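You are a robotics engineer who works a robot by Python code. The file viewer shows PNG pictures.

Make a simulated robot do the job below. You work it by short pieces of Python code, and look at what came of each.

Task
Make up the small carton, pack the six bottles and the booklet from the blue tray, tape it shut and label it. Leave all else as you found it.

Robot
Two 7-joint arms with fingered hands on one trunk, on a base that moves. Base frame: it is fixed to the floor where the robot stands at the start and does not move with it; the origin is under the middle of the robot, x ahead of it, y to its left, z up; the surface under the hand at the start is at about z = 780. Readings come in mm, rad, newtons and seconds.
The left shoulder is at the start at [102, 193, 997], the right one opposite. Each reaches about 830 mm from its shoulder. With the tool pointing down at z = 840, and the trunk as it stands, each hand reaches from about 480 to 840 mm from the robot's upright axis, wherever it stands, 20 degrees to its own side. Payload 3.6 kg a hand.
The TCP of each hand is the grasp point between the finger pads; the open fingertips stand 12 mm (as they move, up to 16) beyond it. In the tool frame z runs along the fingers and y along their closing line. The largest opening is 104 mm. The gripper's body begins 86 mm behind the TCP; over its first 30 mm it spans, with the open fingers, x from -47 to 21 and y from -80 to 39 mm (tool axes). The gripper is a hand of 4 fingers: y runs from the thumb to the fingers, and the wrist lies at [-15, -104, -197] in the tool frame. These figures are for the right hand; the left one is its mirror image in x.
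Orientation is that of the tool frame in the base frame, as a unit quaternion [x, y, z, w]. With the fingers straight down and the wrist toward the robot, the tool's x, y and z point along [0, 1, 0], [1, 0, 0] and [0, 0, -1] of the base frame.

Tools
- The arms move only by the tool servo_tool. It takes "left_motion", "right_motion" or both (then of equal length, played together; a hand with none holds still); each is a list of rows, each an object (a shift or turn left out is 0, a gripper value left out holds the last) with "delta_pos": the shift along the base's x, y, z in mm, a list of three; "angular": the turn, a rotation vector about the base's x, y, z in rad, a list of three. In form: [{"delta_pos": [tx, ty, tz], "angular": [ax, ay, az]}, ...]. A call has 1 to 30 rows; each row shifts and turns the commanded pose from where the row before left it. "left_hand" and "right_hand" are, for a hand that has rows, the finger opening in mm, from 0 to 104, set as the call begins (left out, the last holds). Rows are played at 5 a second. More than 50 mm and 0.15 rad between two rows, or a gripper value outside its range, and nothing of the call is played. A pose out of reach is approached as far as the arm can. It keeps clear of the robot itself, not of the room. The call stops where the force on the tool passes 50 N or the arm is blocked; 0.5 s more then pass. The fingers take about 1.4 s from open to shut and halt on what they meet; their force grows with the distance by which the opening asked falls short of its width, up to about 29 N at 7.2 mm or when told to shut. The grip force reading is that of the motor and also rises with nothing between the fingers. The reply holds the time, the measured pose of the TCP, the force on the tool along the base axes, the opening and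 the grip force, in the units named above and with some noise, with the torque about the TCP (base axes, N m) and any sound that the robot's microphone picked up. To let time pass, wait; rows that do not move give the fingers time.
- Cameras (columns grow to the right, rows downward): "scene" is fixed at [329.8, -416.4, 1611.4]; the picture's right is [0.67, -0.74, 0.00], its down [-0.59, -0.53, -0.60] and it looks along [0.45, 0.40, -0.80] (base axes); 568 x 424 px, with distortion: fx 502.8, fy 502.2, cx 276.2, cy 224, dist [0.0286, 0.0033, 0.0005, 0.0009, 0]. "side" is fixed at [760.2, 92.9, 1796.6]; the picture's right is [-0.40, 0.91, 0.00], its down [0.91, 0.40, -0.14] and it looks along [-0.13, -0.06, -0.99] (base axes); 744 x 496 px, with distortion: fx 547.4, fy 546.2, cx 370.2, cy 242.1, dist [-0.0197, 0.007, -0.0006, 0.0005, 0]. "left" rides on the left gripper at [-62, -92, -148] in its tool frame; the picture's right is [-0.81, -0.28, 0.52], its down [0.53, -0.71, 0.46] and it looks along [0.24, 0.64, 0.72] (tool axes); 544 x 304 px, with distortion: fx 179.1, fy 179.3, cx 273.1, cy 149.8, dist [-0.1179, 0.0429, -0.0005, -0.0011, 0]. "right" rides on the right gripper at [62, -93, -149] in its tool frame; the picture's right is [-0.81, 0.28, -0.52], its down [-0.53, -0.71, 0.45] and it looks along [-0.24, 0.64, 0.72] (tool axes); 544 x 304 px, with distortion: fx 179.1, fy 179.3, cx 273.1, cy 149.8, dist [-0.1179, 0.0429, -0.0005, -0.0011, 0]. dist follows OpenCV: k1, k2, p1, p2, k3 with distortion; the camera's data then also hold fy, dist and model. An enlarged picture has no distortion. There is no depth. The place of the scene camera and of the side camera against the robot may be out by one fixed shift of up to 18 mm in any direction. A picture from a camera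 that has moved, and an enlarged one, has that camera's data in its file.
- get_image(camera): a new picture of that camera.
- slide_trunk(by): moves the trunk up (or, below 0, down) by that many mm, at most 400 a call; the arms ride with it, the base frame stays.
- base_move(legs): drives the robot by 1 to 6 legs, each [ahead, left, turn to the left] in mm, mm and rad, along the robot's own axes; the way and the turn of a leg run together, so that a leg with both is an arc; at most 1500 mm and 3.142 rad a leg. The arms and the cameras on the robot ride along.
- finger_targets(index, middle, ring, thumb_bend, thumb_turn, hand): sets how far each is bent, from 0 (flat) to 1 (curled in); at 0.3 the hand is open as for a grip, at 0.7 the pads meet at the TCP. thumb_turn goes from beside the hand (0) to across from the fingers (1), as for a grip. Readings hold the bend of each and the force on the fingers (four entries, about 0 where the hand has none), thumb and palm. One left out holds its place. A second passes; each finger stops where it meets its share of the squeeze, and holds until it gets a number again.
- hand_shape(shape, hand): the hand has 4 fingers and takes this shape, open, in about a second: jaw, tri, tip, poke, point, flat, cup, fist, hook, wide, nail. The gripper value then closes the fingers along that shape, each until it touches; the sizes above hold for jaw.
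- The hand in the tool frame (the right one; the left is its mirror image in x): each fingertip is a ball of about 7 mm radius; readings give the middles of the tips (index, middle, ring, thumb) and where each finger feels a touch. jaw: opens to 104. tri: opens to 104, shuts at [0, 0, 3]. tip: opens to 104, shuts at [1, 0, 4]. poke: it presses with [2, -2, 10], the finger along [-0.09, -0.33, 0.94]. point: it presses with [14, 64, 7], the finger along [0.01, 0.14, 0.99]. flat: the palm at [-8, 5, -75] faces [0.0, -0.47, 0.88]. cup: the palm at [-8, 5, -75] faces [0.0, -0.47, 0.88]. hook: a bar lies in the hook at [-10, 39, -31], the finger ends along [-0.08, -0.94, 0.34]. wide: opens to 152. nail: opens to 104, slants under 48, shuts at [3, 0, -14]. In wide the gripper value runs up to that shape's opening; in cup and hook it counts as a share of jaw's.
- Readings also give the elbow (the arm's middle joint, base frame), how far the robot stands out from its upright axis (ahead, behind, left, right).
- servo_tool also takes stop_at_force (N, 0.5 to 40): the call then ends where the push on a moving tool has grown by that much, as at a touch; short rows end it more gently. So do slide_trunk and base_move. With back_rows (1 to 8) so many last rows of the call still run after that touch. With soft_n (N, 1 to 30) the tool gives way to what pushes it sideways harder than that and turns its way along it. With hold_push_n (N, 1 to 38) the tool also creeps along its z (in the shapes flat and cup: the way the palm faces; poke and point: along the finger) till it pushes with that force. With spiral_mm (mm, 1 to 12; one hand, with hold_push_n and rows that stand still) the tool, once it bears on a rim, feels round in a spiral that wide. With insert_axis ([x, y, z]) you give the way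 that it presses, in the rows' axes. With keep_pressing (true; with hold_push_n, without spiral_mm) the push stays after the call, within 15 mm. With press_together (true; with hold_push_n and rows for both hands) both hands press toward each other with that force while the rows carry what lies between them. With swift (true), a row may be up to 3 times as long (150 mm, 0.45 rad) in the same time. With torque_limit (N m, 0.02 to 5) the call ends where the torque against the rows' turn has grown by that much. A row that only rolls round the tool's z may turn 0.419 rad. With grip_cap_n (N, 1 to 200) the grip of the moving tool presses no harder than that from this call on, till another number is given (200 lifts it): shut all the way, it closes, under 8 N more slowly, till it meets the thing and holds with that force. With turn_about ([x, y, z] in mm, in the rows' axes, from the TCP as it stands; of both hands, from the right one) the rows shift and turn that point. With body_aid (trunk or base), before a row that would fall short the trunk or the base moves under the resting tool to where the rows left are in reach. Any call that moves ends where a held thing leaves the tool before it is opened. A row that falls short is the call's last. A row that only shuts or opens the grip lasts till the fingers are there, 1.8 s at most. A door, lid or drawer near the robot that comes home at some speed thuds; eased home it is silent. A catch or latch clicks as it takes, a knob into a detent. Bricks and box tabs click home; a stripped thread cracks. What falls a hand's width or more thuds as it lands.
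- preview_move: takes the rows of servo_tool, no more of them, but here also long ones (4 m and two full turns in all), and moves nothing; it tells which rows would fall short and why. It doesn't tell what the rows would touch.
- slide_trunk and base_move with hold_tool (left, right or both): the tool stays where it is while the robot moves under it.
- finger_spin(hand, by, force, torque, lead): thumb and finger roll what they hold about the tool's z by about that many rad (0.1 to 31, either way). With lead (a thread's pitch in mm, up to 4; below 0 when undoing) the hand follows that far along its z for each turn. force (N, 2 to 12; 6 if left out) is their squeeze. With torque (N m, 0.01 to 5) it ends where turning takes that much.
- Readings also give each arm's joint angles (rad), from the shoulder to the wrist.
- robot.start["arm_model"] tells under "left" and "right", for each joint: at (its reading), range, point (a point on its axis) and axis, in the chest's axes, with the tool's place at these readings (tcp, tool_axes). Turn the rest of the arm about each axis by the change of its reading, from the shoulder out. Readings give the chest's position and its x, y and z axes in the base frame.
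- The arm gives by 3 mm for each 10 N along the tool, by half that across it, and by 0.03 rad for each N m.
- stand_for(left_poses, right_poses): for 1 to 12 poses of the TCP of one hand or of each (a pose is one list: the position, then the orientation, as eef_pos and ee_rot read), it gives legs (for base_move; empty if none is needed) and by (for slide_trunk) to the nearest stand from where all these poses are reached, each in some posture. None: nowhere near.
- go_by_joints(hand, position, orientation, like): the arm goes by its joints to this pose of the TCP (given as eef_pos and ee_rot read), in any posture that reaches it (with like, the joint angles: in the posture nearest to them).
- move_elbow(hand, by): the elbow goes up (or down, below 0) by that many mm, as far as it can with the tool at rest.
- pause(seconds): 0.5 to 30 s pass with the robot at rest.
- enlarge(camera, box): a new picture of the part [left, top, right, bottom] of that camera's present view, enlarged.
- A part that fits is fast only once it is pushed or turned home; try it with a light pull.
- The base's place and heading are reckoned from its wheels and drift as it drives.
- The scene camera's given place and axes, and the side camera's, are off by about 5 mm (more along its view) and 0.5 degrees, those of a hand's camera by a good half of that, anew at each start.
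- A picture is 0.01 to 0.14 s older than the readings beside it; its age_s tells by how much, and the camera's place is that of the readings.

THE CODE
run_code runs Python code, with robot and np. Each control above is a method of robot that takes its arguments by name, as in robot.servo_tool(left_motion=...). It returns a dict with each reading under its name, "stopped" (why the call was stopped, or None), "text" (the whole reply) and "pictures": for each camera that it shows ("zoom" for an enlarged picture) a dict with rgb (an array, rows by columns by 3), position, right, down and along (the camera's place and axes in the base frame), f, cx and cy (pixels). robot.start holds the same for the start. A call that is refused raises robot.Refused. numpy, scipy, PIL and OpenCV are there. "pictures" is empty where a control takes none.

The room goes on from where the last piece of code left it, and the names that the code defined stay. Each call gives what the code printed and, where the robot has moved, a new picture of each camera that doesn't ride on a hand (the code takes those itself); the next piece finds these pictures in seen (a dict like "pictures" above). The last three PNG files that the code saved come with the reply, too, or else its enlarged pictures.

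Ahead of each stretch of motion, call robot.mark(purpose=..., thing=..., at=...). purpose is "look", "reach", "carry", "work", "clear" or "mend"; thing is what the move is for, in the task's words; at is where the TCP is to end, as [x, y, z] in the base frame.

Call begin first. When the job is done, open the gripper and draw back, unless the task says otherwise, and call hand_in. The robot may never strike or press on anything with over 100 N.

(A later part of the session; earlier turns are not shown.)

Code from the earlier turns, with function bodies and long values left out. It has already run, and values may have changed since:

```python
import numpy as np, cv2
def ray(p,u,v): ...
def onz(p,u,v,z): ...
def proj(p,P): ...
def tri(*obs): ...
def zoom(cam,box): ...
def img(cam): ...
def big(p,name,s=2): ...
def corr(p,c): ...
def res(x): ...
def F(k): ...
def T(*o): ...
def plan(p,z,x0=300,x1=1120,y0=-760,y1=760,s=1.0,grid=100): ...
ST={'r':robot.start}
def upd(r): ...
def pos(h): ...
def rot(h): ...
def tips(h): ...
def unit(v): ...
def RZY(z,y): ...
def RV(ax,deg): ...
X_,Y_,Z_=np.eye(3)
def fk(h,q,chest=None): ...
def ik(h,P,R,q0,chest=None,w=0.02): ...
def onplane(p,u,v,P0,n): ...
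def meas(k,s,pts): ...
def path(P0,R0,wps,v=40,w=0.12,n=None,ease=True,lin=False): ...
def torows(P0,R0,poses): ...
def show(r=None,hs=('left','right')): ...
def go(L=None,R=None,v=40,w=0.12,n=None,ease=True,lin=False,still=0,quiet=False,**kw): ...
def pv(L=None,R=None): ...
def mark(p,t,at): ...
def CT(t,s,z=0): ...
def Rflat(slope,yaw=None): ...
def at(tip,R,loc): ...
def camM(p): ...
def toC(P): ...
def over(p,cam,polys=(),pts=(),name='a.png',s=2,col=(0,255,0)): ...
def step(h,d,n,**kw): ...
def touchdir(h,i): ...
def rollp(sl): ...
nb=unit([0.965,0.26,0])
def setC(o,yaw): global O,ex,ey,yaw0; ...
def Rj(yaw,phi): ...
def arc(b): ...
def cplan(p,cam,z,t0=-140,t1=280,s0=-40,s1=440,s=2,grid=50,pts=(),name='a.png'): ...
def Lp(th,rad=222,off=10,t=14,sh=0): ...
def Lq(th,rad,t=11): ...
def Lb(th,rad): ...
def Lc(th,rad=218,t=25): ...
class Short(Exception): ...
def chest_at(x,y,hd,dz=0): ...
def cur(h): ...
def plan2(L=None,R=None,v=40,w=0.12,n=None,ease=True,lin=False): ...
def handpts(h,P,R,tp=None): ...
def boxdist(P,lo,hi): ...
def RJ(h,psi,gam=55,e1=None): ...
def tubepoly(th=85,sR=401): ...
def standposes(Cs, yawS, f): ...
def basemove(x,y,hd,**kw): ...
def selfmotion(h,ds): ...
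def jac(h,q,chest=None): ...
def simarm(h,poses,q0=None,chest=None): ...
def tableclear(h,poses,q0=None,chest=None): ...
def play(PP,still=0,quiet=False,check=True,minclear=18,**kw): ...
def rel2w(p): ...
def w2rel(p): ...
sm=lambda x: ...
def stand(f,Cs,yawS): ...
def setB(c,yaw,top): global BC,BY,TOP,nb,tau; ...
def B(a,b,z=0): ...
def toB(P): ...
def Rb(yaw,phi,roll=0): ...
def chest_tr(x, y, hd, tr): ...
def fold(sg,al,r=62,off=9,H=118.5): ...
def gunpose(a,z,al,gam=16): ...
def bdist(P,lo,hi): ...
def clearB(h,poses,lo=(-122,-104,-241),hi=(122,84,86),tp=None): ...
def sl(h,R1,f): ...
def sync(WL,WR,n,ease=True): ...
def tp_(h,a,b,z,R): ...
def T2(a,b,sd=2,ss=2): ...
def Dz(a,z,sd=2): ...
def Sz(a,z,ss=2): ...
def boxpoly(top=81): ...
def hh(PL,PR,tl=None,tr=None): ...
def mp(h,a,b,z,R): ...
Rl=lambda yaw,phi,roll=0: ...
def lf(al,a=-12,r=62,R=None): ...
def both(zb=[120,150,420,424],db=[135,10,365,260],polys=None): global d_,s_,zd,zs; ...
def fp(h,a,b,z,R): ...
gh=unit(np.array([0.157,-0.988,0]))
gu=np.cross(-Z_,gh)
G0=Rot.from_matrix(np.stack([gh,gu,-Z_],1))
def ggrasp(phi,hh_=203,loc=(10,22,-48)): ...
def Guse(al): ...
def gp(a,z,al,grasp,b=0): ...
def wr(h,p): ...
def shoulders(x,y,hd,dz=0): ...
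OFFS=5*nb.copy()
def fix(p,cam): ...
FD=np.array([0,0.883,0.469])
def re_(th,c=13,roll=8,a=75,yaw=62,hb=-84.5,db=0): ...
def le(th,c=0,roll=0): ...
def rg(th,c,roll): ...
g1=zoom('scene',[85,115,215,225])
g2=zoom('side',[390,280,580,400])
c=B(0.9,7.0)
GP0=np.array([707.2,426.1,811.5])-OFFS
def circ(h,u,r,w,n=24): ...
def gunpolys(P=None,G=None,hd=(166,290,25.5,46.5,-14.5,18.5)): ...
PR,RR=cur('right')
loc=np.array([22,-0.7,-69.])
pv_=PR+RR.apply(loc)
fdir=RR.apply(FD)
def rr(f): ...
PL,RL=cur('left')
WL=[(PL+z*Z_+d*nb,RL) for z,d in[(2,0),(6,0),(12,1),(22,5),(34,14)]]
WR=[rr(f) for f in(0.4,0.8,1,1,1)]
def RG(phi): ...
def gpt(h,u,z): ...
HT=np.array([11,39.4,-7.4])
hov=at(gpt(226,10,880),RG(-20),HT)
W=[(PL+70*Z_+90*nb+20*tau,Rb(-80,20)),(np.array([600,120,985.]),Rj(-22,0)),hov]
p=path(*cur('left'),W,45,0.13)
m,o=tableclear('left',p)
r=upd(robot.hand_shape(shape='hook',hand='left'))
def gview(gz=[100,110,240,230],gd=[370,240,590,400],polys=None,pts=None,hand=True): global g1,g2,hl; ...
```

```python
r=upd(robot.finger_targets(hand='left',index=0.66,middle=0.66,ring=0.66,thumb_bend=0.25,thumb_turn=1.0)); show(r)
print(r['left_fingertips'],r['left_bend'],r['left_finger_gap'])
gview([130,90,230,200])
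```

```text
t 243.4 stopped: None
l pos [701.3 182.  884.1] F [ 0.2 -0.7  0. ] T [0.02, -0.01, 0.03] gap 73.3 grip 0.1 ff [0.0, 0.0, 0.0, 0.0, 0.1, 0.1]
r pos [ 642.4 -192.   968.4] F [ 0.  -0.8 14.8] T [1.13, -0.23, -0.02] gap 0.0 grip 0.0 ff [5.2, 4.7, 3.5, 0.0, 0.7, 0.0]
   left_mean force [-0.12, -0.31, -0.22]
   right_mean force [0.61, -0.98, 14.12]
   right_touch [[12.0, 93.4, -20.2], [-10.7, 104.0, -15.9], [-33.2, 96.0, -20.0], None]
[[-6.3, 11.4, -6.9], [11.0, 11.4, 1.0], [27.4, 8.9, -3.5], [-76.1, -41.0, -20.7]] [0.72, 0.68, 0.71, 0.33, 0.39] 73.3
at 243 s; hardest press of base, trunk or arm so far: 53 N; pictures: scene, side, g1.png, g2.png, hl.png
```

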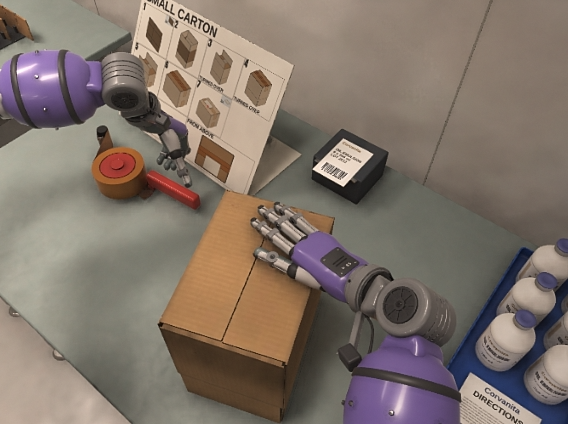

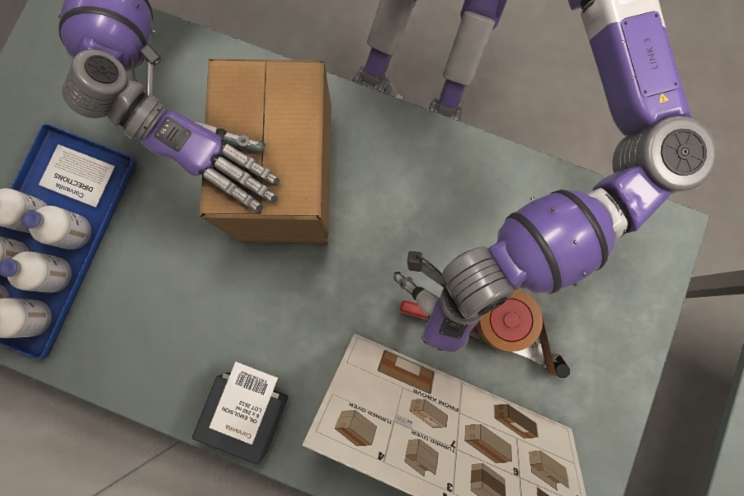

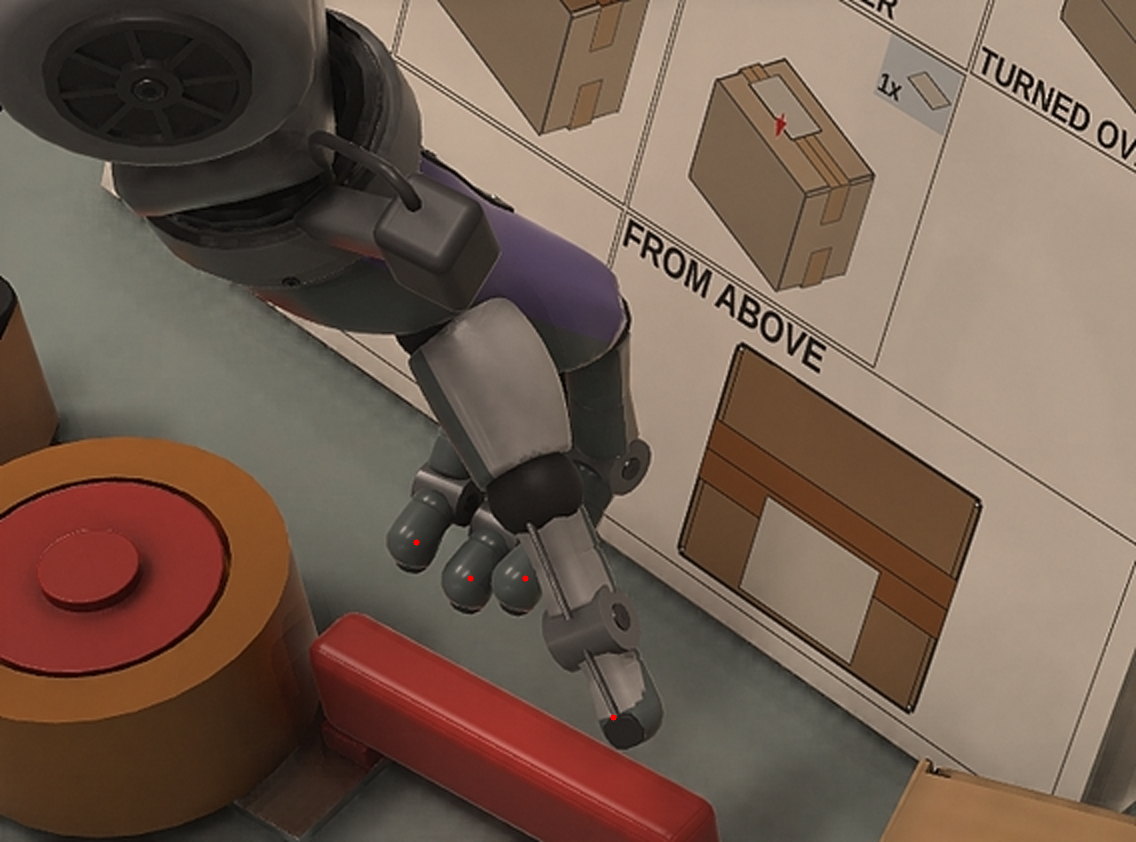

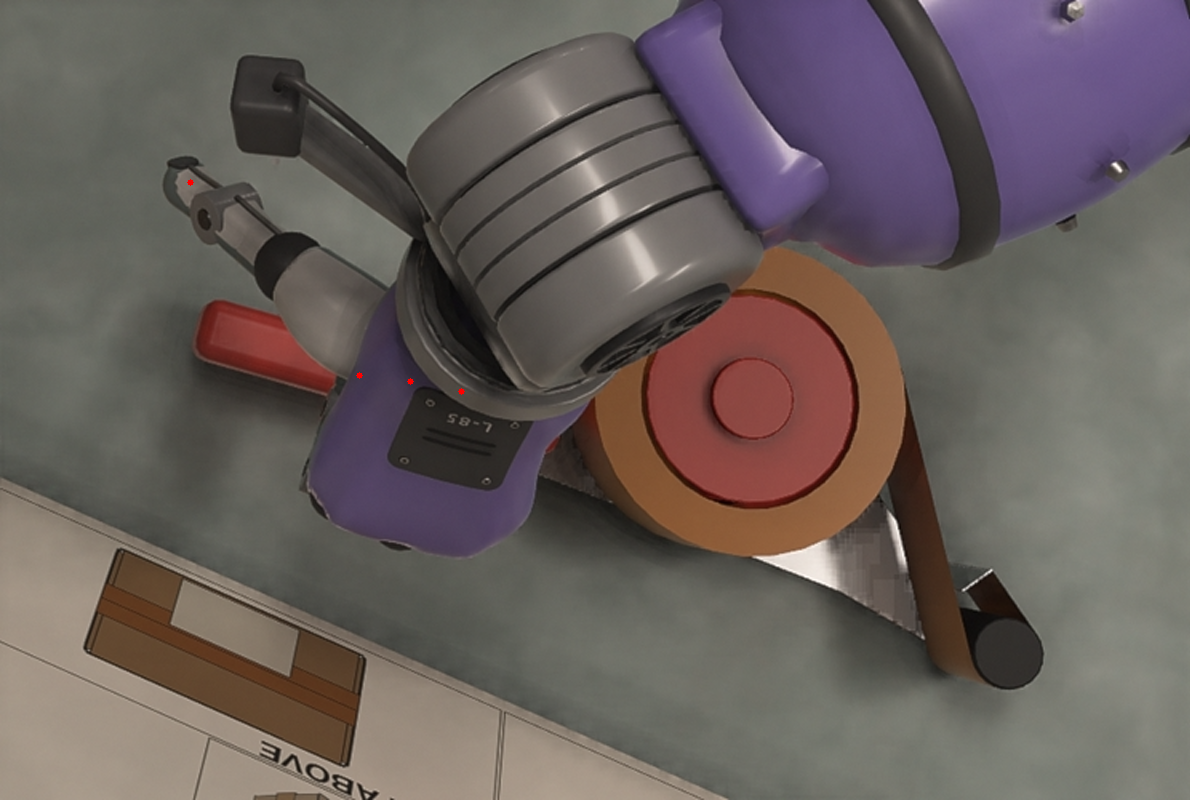

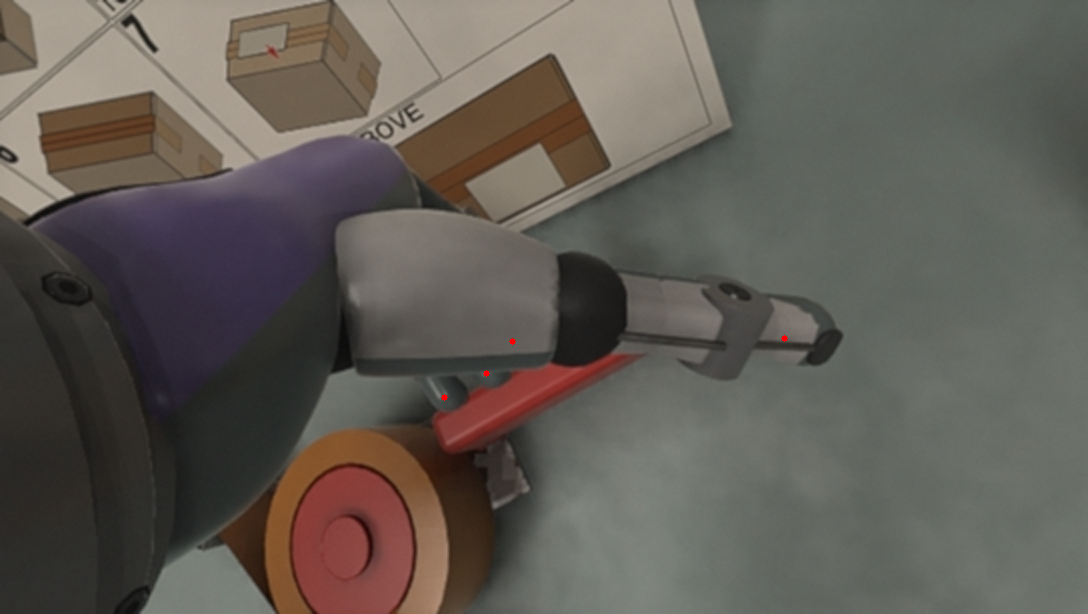

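```python
print(r['text'][:1500])
r=upd(robot.pause(seconds=0.5)); print(r['left_fingertips'],r['left_bend'],r['left_finger_gap'],r['left_shape'])
```

```text
t: 243.4
left_eef_pos: [701.3, 182.0, 884.1]
left_ee_rot: [0.638, 0.75, -0.133, -0.115]
left_contact_force: [0.2, -0.7, 0.0]
left_mean force: [-0.12, -0.31, -0.22]
left_wrist_torque: [0.02, -0.01, 0.03]
left_finger_gap: 73.3
left_grasp_force: 0.1
left_shape: fingers
left_bend: [0.72, 0.68, 0.71, 0.33, 0.39]
left_finger forces: [0.0, 0.0, 0.0, 0.0, 0.1, 0.1]
left_fingertips: [[-6.3, 11.4, -6.9], [11.0, 11.4, 1.0], [27.4, 8.9, -3.5], [-76.1, -41.0, -20.7]]
left_joint angles: [1.902, 0.813, -1.421, 1.496, 1.222, -1.384, 0.855]
left_elbow: [429.1, 350.0, 1107.9]
right_eef_pos: [642.4, -192.0, 968.4]
right_ee_rot: [0.072, 0.972, 0.221, 0.017]
right_contact_force: [0.0, -0.8, 14.8]
right_mean force: [0.61, -0.98, 14.12]
right_wrist_torque: [1.13, -0.23, -0.02]
right_finger_gap: 0.0
right_grasp_force: 0.0
right_shape: flat
right_bend: [0.0, 0.0, 0.0, 0.32, 0.0]
right_finger forces: [5.2, 4.7, 3.5, 0.0, 0.7, 0.0]
right_fingertips: [[12.6, 95.9, -25.8], [-10.8, 107.2, -19.9], [-33.8, 98.0, -24.5], [40.5, 57.0, -46.6]]
right_touch: [[12.0, 93.4, -20.2], [-10.7, 104.0, -15.9], [-33.2, 96.0, -20.0], -]
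right_joint angles: [1.393, 0.888, -0.689, 1.611, 2.037, -1.208, -0.993]
right_elbow: [369.8, -475.2, 1025.7]
trunk travel left (down, up): [-381.0, 155.0]
robot x, y, heading: [122.8, -45.3, 0.0]
stands out: [649.0, 265.0, 469.0, 500.0]
chest position: [175.7, -50.0, 1157.0]
chest axes: [[0.8687, -0.0033, -0.4953], [0.0038, 1.0, 0.0], [0.4953, -0.0019, 0.8687]]
hardest press of base, trun
[[-5.6, 0.7, -5.3], [10.6, 11.2, 4.1], [26.7, 12.9, -0.7], [-57.2, -63.3, -13.8]] [0.75, 0.66, 0.66, 0.34, 0.6] 67.5 fingers
at 244 s; hardest press of base, trunk or arm so far: 53 N; pictures: scene, side
```

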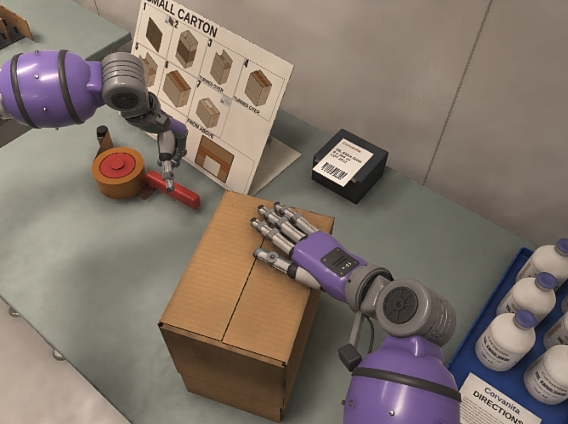

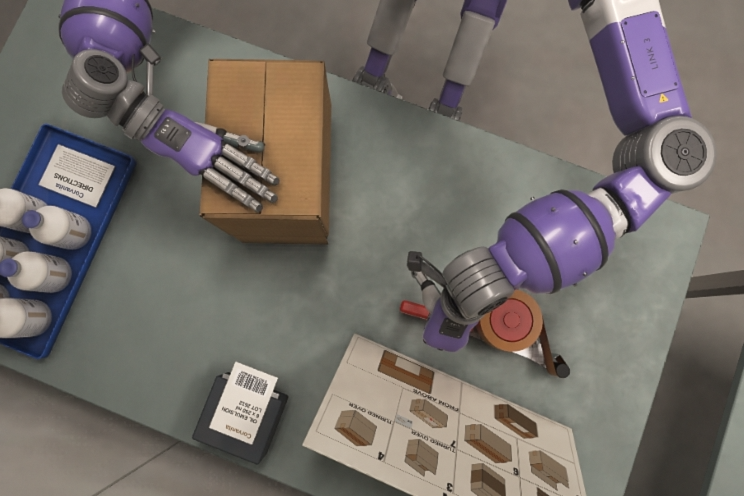

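```python
ST_=np.array([11,11.5,4.])
def sc(u,z,phi=-15,h=226): return at(gpt(h,u,z),RG(phi),ST_)
r=go(L=[sc(8,842)],v=10,still=2)
print(r['left_fingertips'],r['left_bend'])
def toG(P): d=np.array(P)-GP0; return np.array([d@gh,d@gu,P[2]])
print([toG(t).round(1) for t in tips('left')])
gview([130,100,230,210],polys=gunpolys(hd=(165,291,25,47,-15,17))[5:])
```

```text
t 246.0 stopped: None
l pos [727.5 182.  849.6] F [ 0.  -0.3  0.3] T [0.03, -0.03, -0.02] gap 61.1 grip 0.2 ff [0.0, 0.1, 0.0, 0.0, 0.0, 0.1]
   left_mean force [-0.3, -0.15, -0.03]
   right_mean force [0.35, -1.28, 14.2]
   right_touch [[12.4, 94.6, -20.4], [-10.5, 103.7, -15.0], [-32.3, 95.0, -20.1], None]
[[-5.8, 12.1, 3.6], [10.6, 11.2, 4.1], [26.7, 12.9, -0.7], [0.0, -63.9, 0.0]] [0.66, 0.66, 0.66, 0.29, 0.97]
[array([245.2,   8.5, 843. ]), array([228.8,   9.4, 842.7]), array([212.7,   6.5, 846.8]), array([239.2,  80.8, 866.3])]
at 246 s; hardest press of base, trunk or arm so far: 53 N; pictures: scene, side, g1.png, g2.png, hl.png
```

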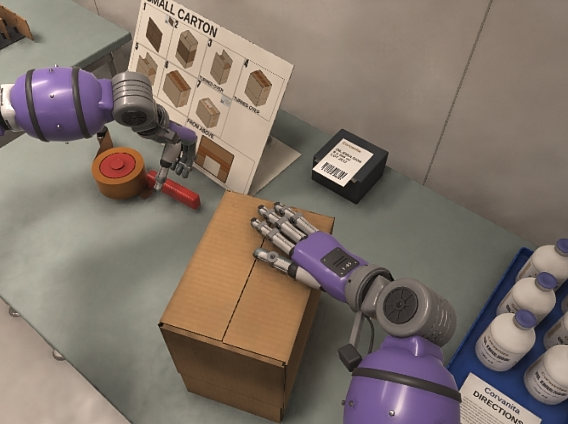

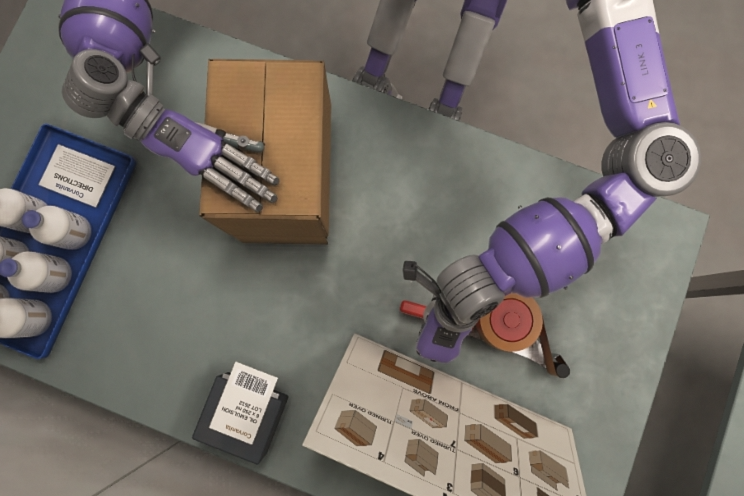

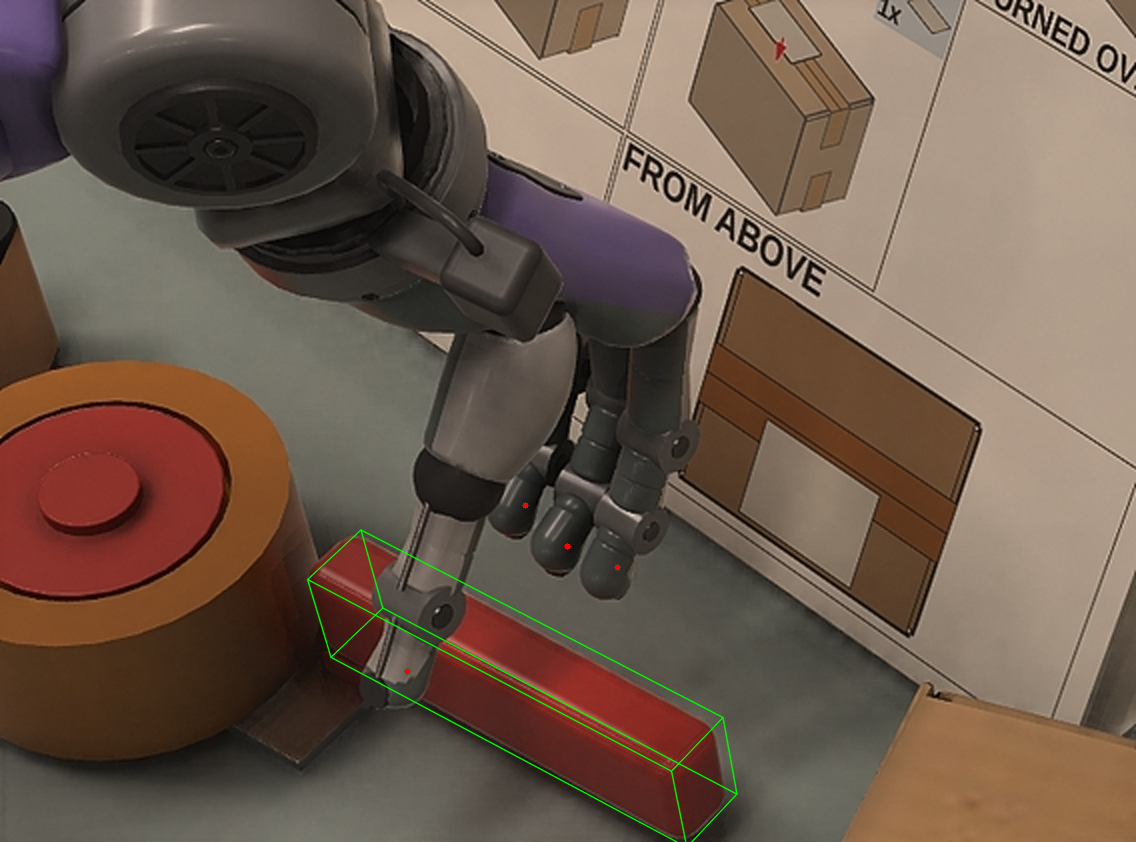

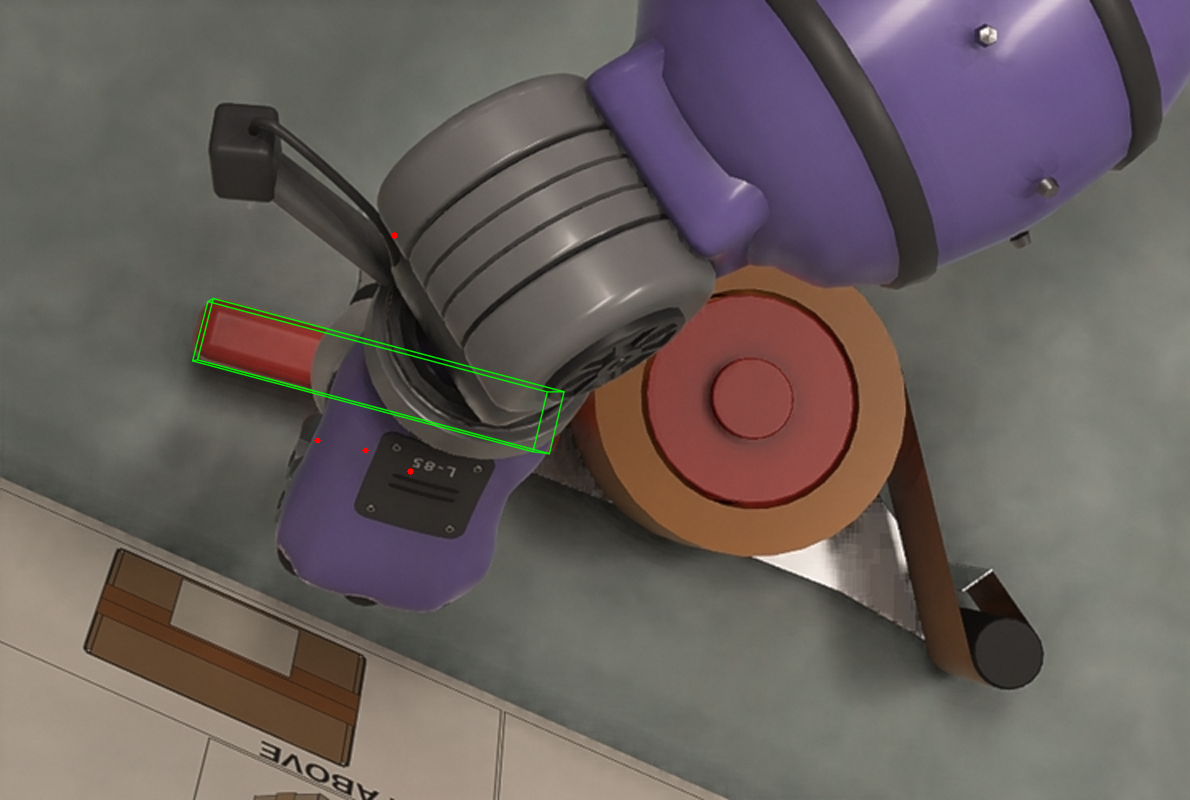

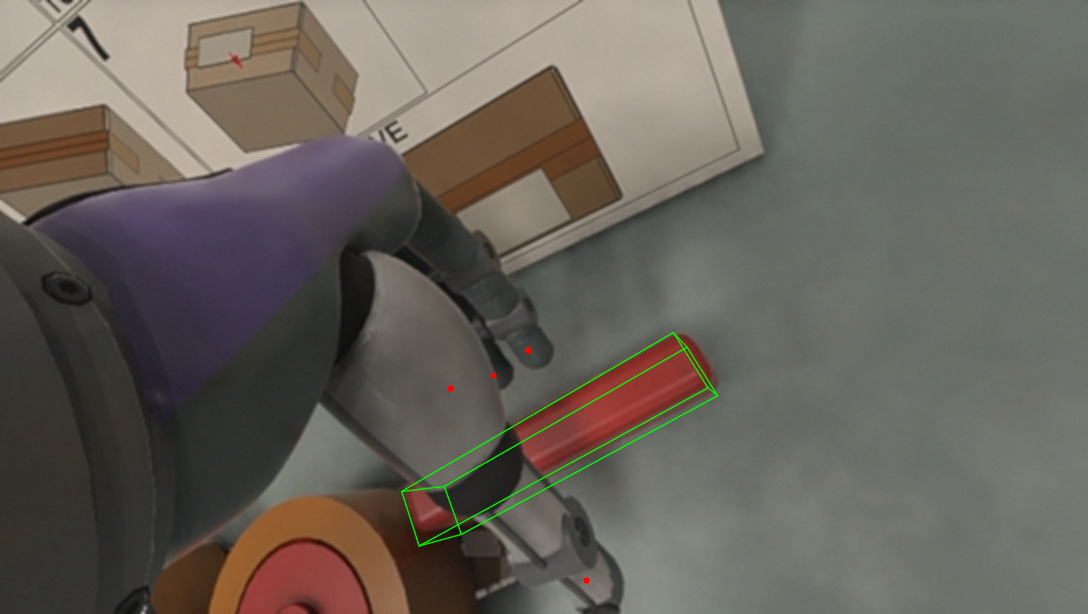

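```python
def toolpt(p,cam,px,s,x,h='left'):
    q=fix(p,cam); d=ray(q,(px[0]+.5)/s-.5,(px[1]+.5)/s-.5)
    d=np.array(d[1] if isinstance(d,tuple) else d,float)
    o=rot(h).inv().apply(np.array(q['position'])-pos(h)); d=rot(h).inv().apply(d); t=(x-o[0])/d[0]; return o+t*d
for n,px,x in[('PIP',(680,445),-16),('DIP',(651,530),-15),('tip',(605,575),-6),('thumb IP',(443,614),-10),('thumb MP',(457,485),0),('thumb tip',(393,683),0)]: print(n,toolpt(g1,'scene',px,2,x).round(1))
```

```text
PIP [-16.   23.4 -34.6]
DIP [-15.   13.9 -11.9]
tip [-6.   6.5  3.2]
thumb IP [-10.  -61.8 -21.9]
thumb MP [  0.  -45.2 -47.8]
thumb tip [  0.  -69.3   0.6]
at 246 s; hardest press of base, trunk or arm so far: 53 N; pictures: none, as the robot has not moved
```

```python
GP0=GP0-3*gu
pin=(gpt(201,36,807),RG(-4))
# target: gun turned so that the handle points at the robot, crossing the table edge at h=158
def gunplace(y,ang=-172,hc=158):
    Rr=RV(Z_,ang+80.97); X=np.array([352-0.04*y+2,y,811.5]); P=X-Rr.apply(hc*gh+36*gu); return P,Rr
for y in(360,400,440):
    P1,Rr=gunplace(y); dst=(P1+Rr.apply(pin[0]-GP0),Rr*pin[1])
    Rp=Rr*RG(-20); pw=at(P1+Rr.apply(222*gh+36*gu-Z_),Rp,np.array([11,2,-56.]))
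    p=path(*cur('left'),[pin,((pin[0]+dst[0])/2+[0,10,10],RV(Z_,-42)*pin[1]),dst,pw],30,0.1)
    m,o=tableclear('left',p); print(y,P1.round(),dst[0].round(),pw[0].round(),round(m),o[-1][0].round(2),o[-1][1][3].round(),max(e for _,_,e in o).round(1))
    idx=np.unique(np.round(np.linspace(0,len(p)-1,min(30,len(p)))).astype(int))
    print(robot.preview_move(left_motion=torows(*cur('left'),[p[i] for i in idx]))['text'][:300])
```

```text
360 [501. 346. 812.] [297. 354. 807.] [262. 370. 759.] 151 [ 1.5  2.  -1.9  2.2  1.6 -0.6 -1.5] [  94.  434. 1205.] 0.0
every row is in reach
left fingertips at the last pose, as now bent (base frame): [[256.0, 361.0, 750.0], [273.0, 363.0, 750.0], [289.0, 363.0, 753.0], [252.0, 431.0, 779.0]]
400 [499. 386. 812.] [295. 394. 807.] [261. 410. 759.] 151 [ 1.6  2.1 -1.9  2.1  1.8 -0.7 -1.7] [  85.  431. 1200.] 0.0
every row is in reach
left fingertips at the last pose, as now bent (base frame): [[254.0, 401.0, 750.0], [271.0, 403.0, 750.0], [287.0, 403.0, 753.0], [251.0, 471.0, 779.0]]
440 [498. 426. 812.] [294. 434. 807.] [259. 450. 759.] 151 [ 1.6  2.1 -1.9  1.9  1.9 -0.8 -1.9] [  82.  432. 1194.] 0.0
every row is in reach
left fingertips at the last pose, as now bent (base frame): [[253.0, 441.0, 749.0], [270.0, 443.0, 749.0], [286.0, 443.0, 753.0], [249.0, 511.0, 779.0]]
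at 246 s; hardest press of base, trunk or arm so far: 53 N; pictures: scene, side
```

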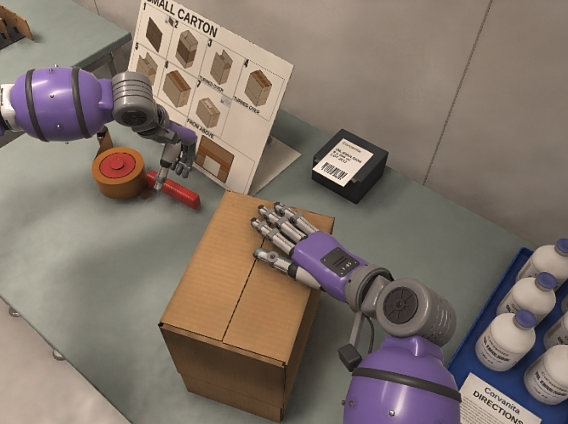

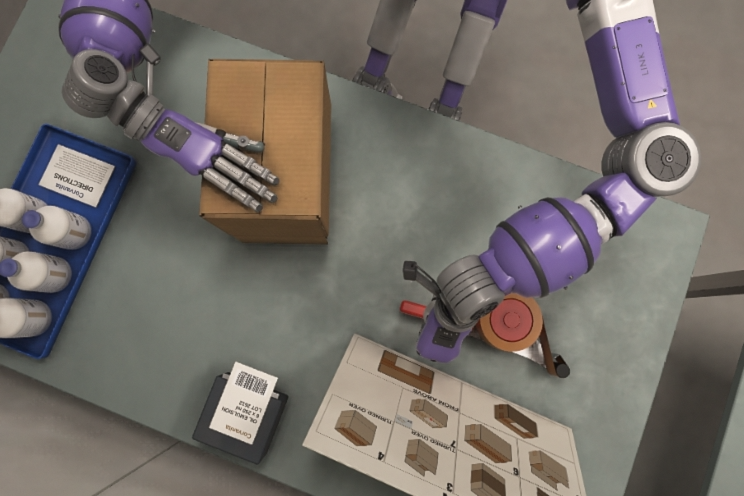

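```python
r=upd(robot.hand_shape(shape='jaw',hand='left'))
mark('reach','tape gun',pin[0])
r=go(L=[(gpt(203,34,838),RG(-7)),pin],v=12,w=0.06,left_hand=58)
print([toG(t).round(1) for t in tips('left')])
r=upd(robot.servo_tool(left_motion=[{'delta_pos':[0,0,0]}]*4,left_hand=0)); show(r)
print(r['left_fingertips'],[toG(t).round(1) for t in tips('left')])
gview([100,110,230,220],polys=gunpolys(hd=(165,291,25,47,-15,17)),pts=[])
```

```text
t 249.5 stopped: None
l pos [706.7 218.7 803.9] F [ 0.2  0.3 -0.4] T [-0.02, -0.03, -0.03] gap 58.4 grip 0.0 ff [0.0, 0.0, 0.1, 0.1, 0.0, 0.0]
   right_touch [[12.3, 93.5, -20.8], [-11.6, 103.3, -14.8], [-32.2, 95.0, -19.2], None]
   left off by [-1.1  1.  -3.1] 0.3 deg
[array([206.1,   0.7, 797.2]), array([189.8,   1.2, 797.2]), array([173.3,   0.7, 801.3]), array([198.9,  74.5, 803.7])]
t 252.4 stopped: None
l pos [706.9 218.4 803.8] F [-0.1  1.3  0.1] T [0.04, -0.07, -0.12] gap 13.7 grip 29.0 ff [16.8, 6.0, 5.1, 0.1, 27.3, 0.0]
r pos [ 642.6 -191.9  968.6] F [ 1.5 -1.5 15.1] T [1.2, -0.17, -0.01] gap 0.0 grip 0.0 ff [5.0, 6.7, 2.3, 0.0, 0.1, 0.0]
   left_mean force [0.42, 0.15, 0.11]
   left_touch [[-5.8, 9.1, 4.0], [10.9, 9.6, 2.6], [28.0, 9.5, 1.6], [-0.3, -13.6, 2.1]]
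   right_mean force [0.74, -0.69, 14.3]
   right_touch [[12.7, 93.7, -19.6], [-11.1, 104.1, -15.3], [-32.8, 95.2, -19.4], None]
[[-5.4, 13.0, 4.7], [10.8, 13.7, 2.9], [27.9, 14.4, 1.2], [-0.4, -17.9, 3.2]] [array([205.6,  24.2, 798.2]), array([189.4,  23.3, 800. ]), array([172.3,  22.4, 801.7]), array([200.4,  54.9, 801.9])]
at 252 s; hardest press of base, trunk or arm so far: 53 N; pictures: scene, side, g1.png, g2.png, hl.png
```

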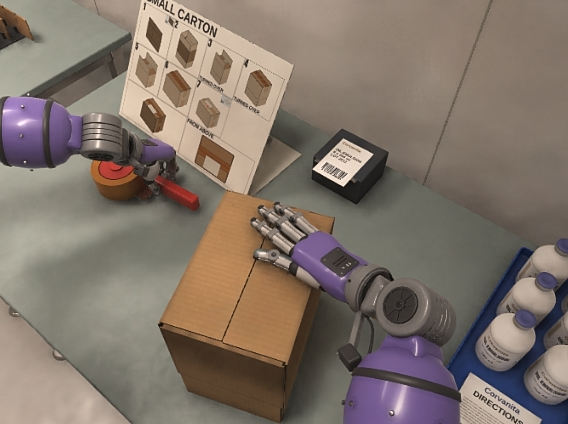

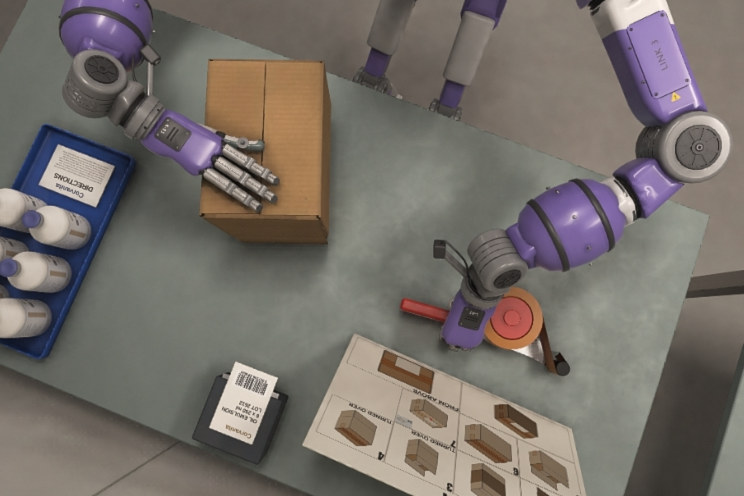

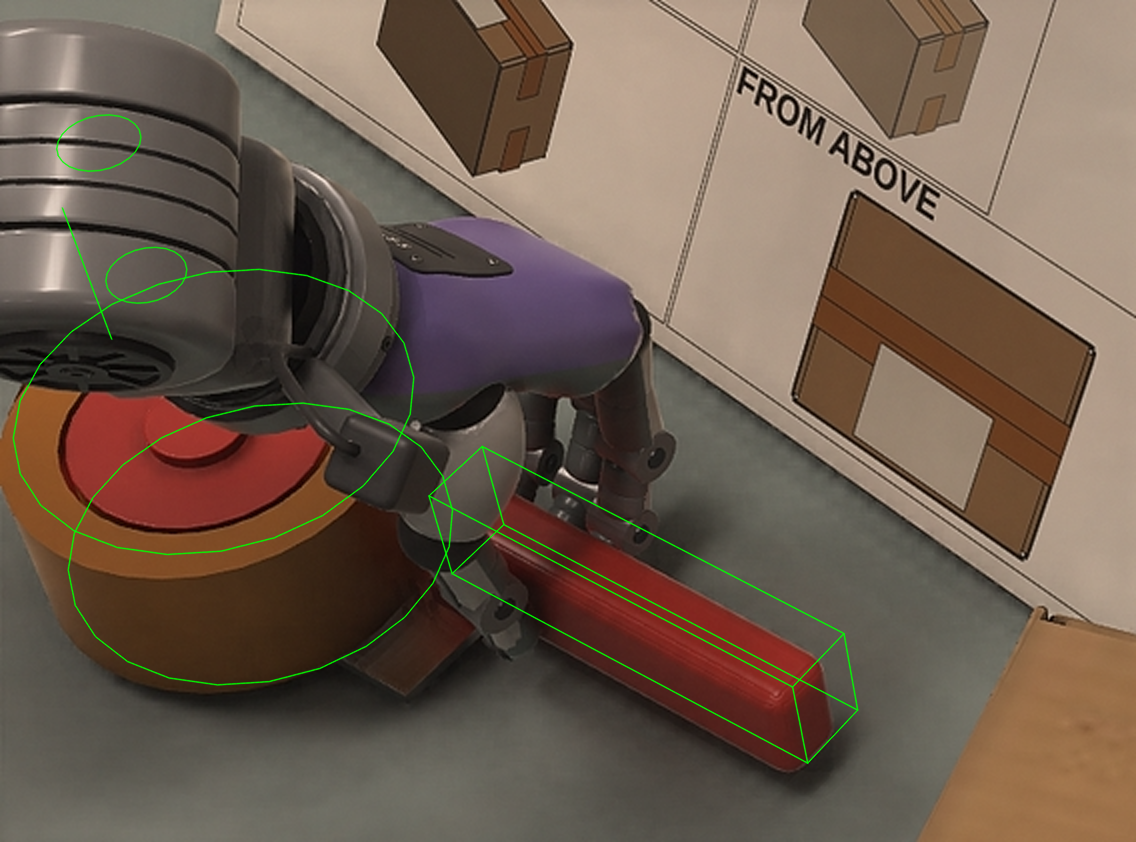

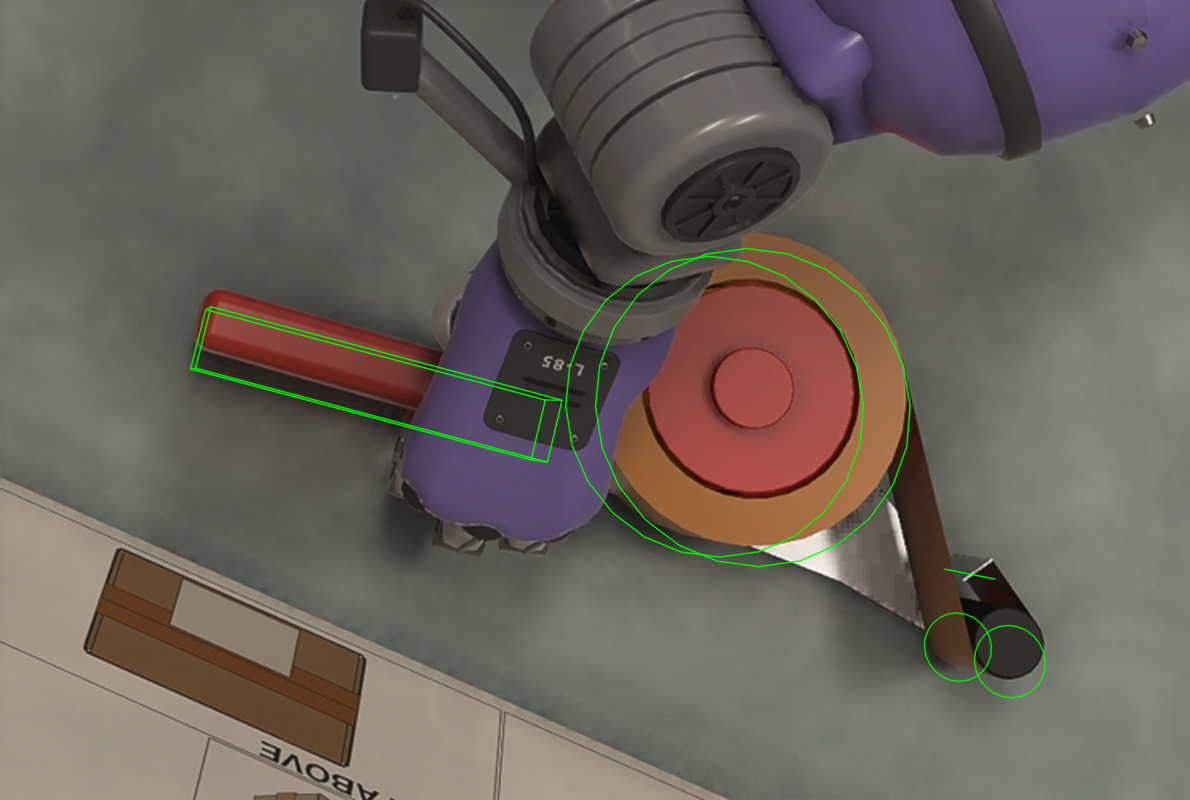

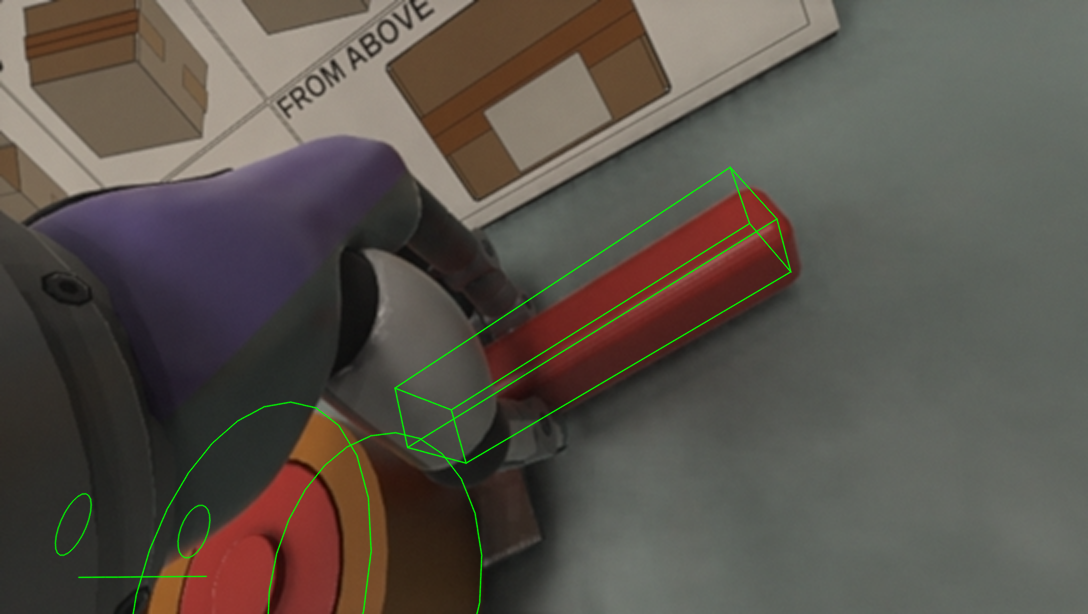

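```python
GP0=GP0+3*gu; GORIG=GP0+OFFS   # place of the gun in the fixed cameras' frame
GPin=GP0+2.5*gu; PIN=(pos('left'),rot('left'))
P1,Rr=gunplace(370,-166); dst=(P1+Rr.apply(PIN[0]-GPin),Rr*PIN[1])
mark('carry','tape gun: handle out over the table edge, to take it in the fist',dst[0])
r=play({'left':[(PIN[0]+z*Z_,PIN[1]) for z in(2,6,10,15)]},still=3)
print(r['left_fingertips'],r['left_wrist_torque'])
gview([100,110,230,220],polys=gunpolys(GPin+(pos('left')-PIN[0]),hd=(165,291,25,47,-15,17)),pts=[])
```

```text
t 254.3 stopped: None
l pos [707.5 219.2 821.1] F [ 0.9  0.7 -4.1] T [-0.08, -0.16, -0.03] gap 13.5 grip 29.6 ff [18.3, 5.1, 3.9, 0.1, 27.1, 0.0]
   left_mean force [-0.11, 0.46, -2.94]
   left_touch [[-6.1, 9.3, 4.8], [10.0, 8.4, 3.5], [27.8, 7.9, 1.3], [0.1, -13.0, 2.1]]
   right_mean force [0.12, -0.75, 14.69]
   right_touch [None, [-11.0, 105.1, -16.2], [-32.5, 96.8, -20.4], [25.9, 4.4, -65.2]]
[[-5.4, 13.0, 4.7], [10.8, 13.7, 2.9], [28.2, 13.1, 0.2], [-0.4, -17.9, 3.2]] [-0.08, -0.16, -0.03]
at 254 s; hardest press of base, trunk or arm so far: 53 N; pictures: scene, side, g1.png, g2.png, hl.png
```

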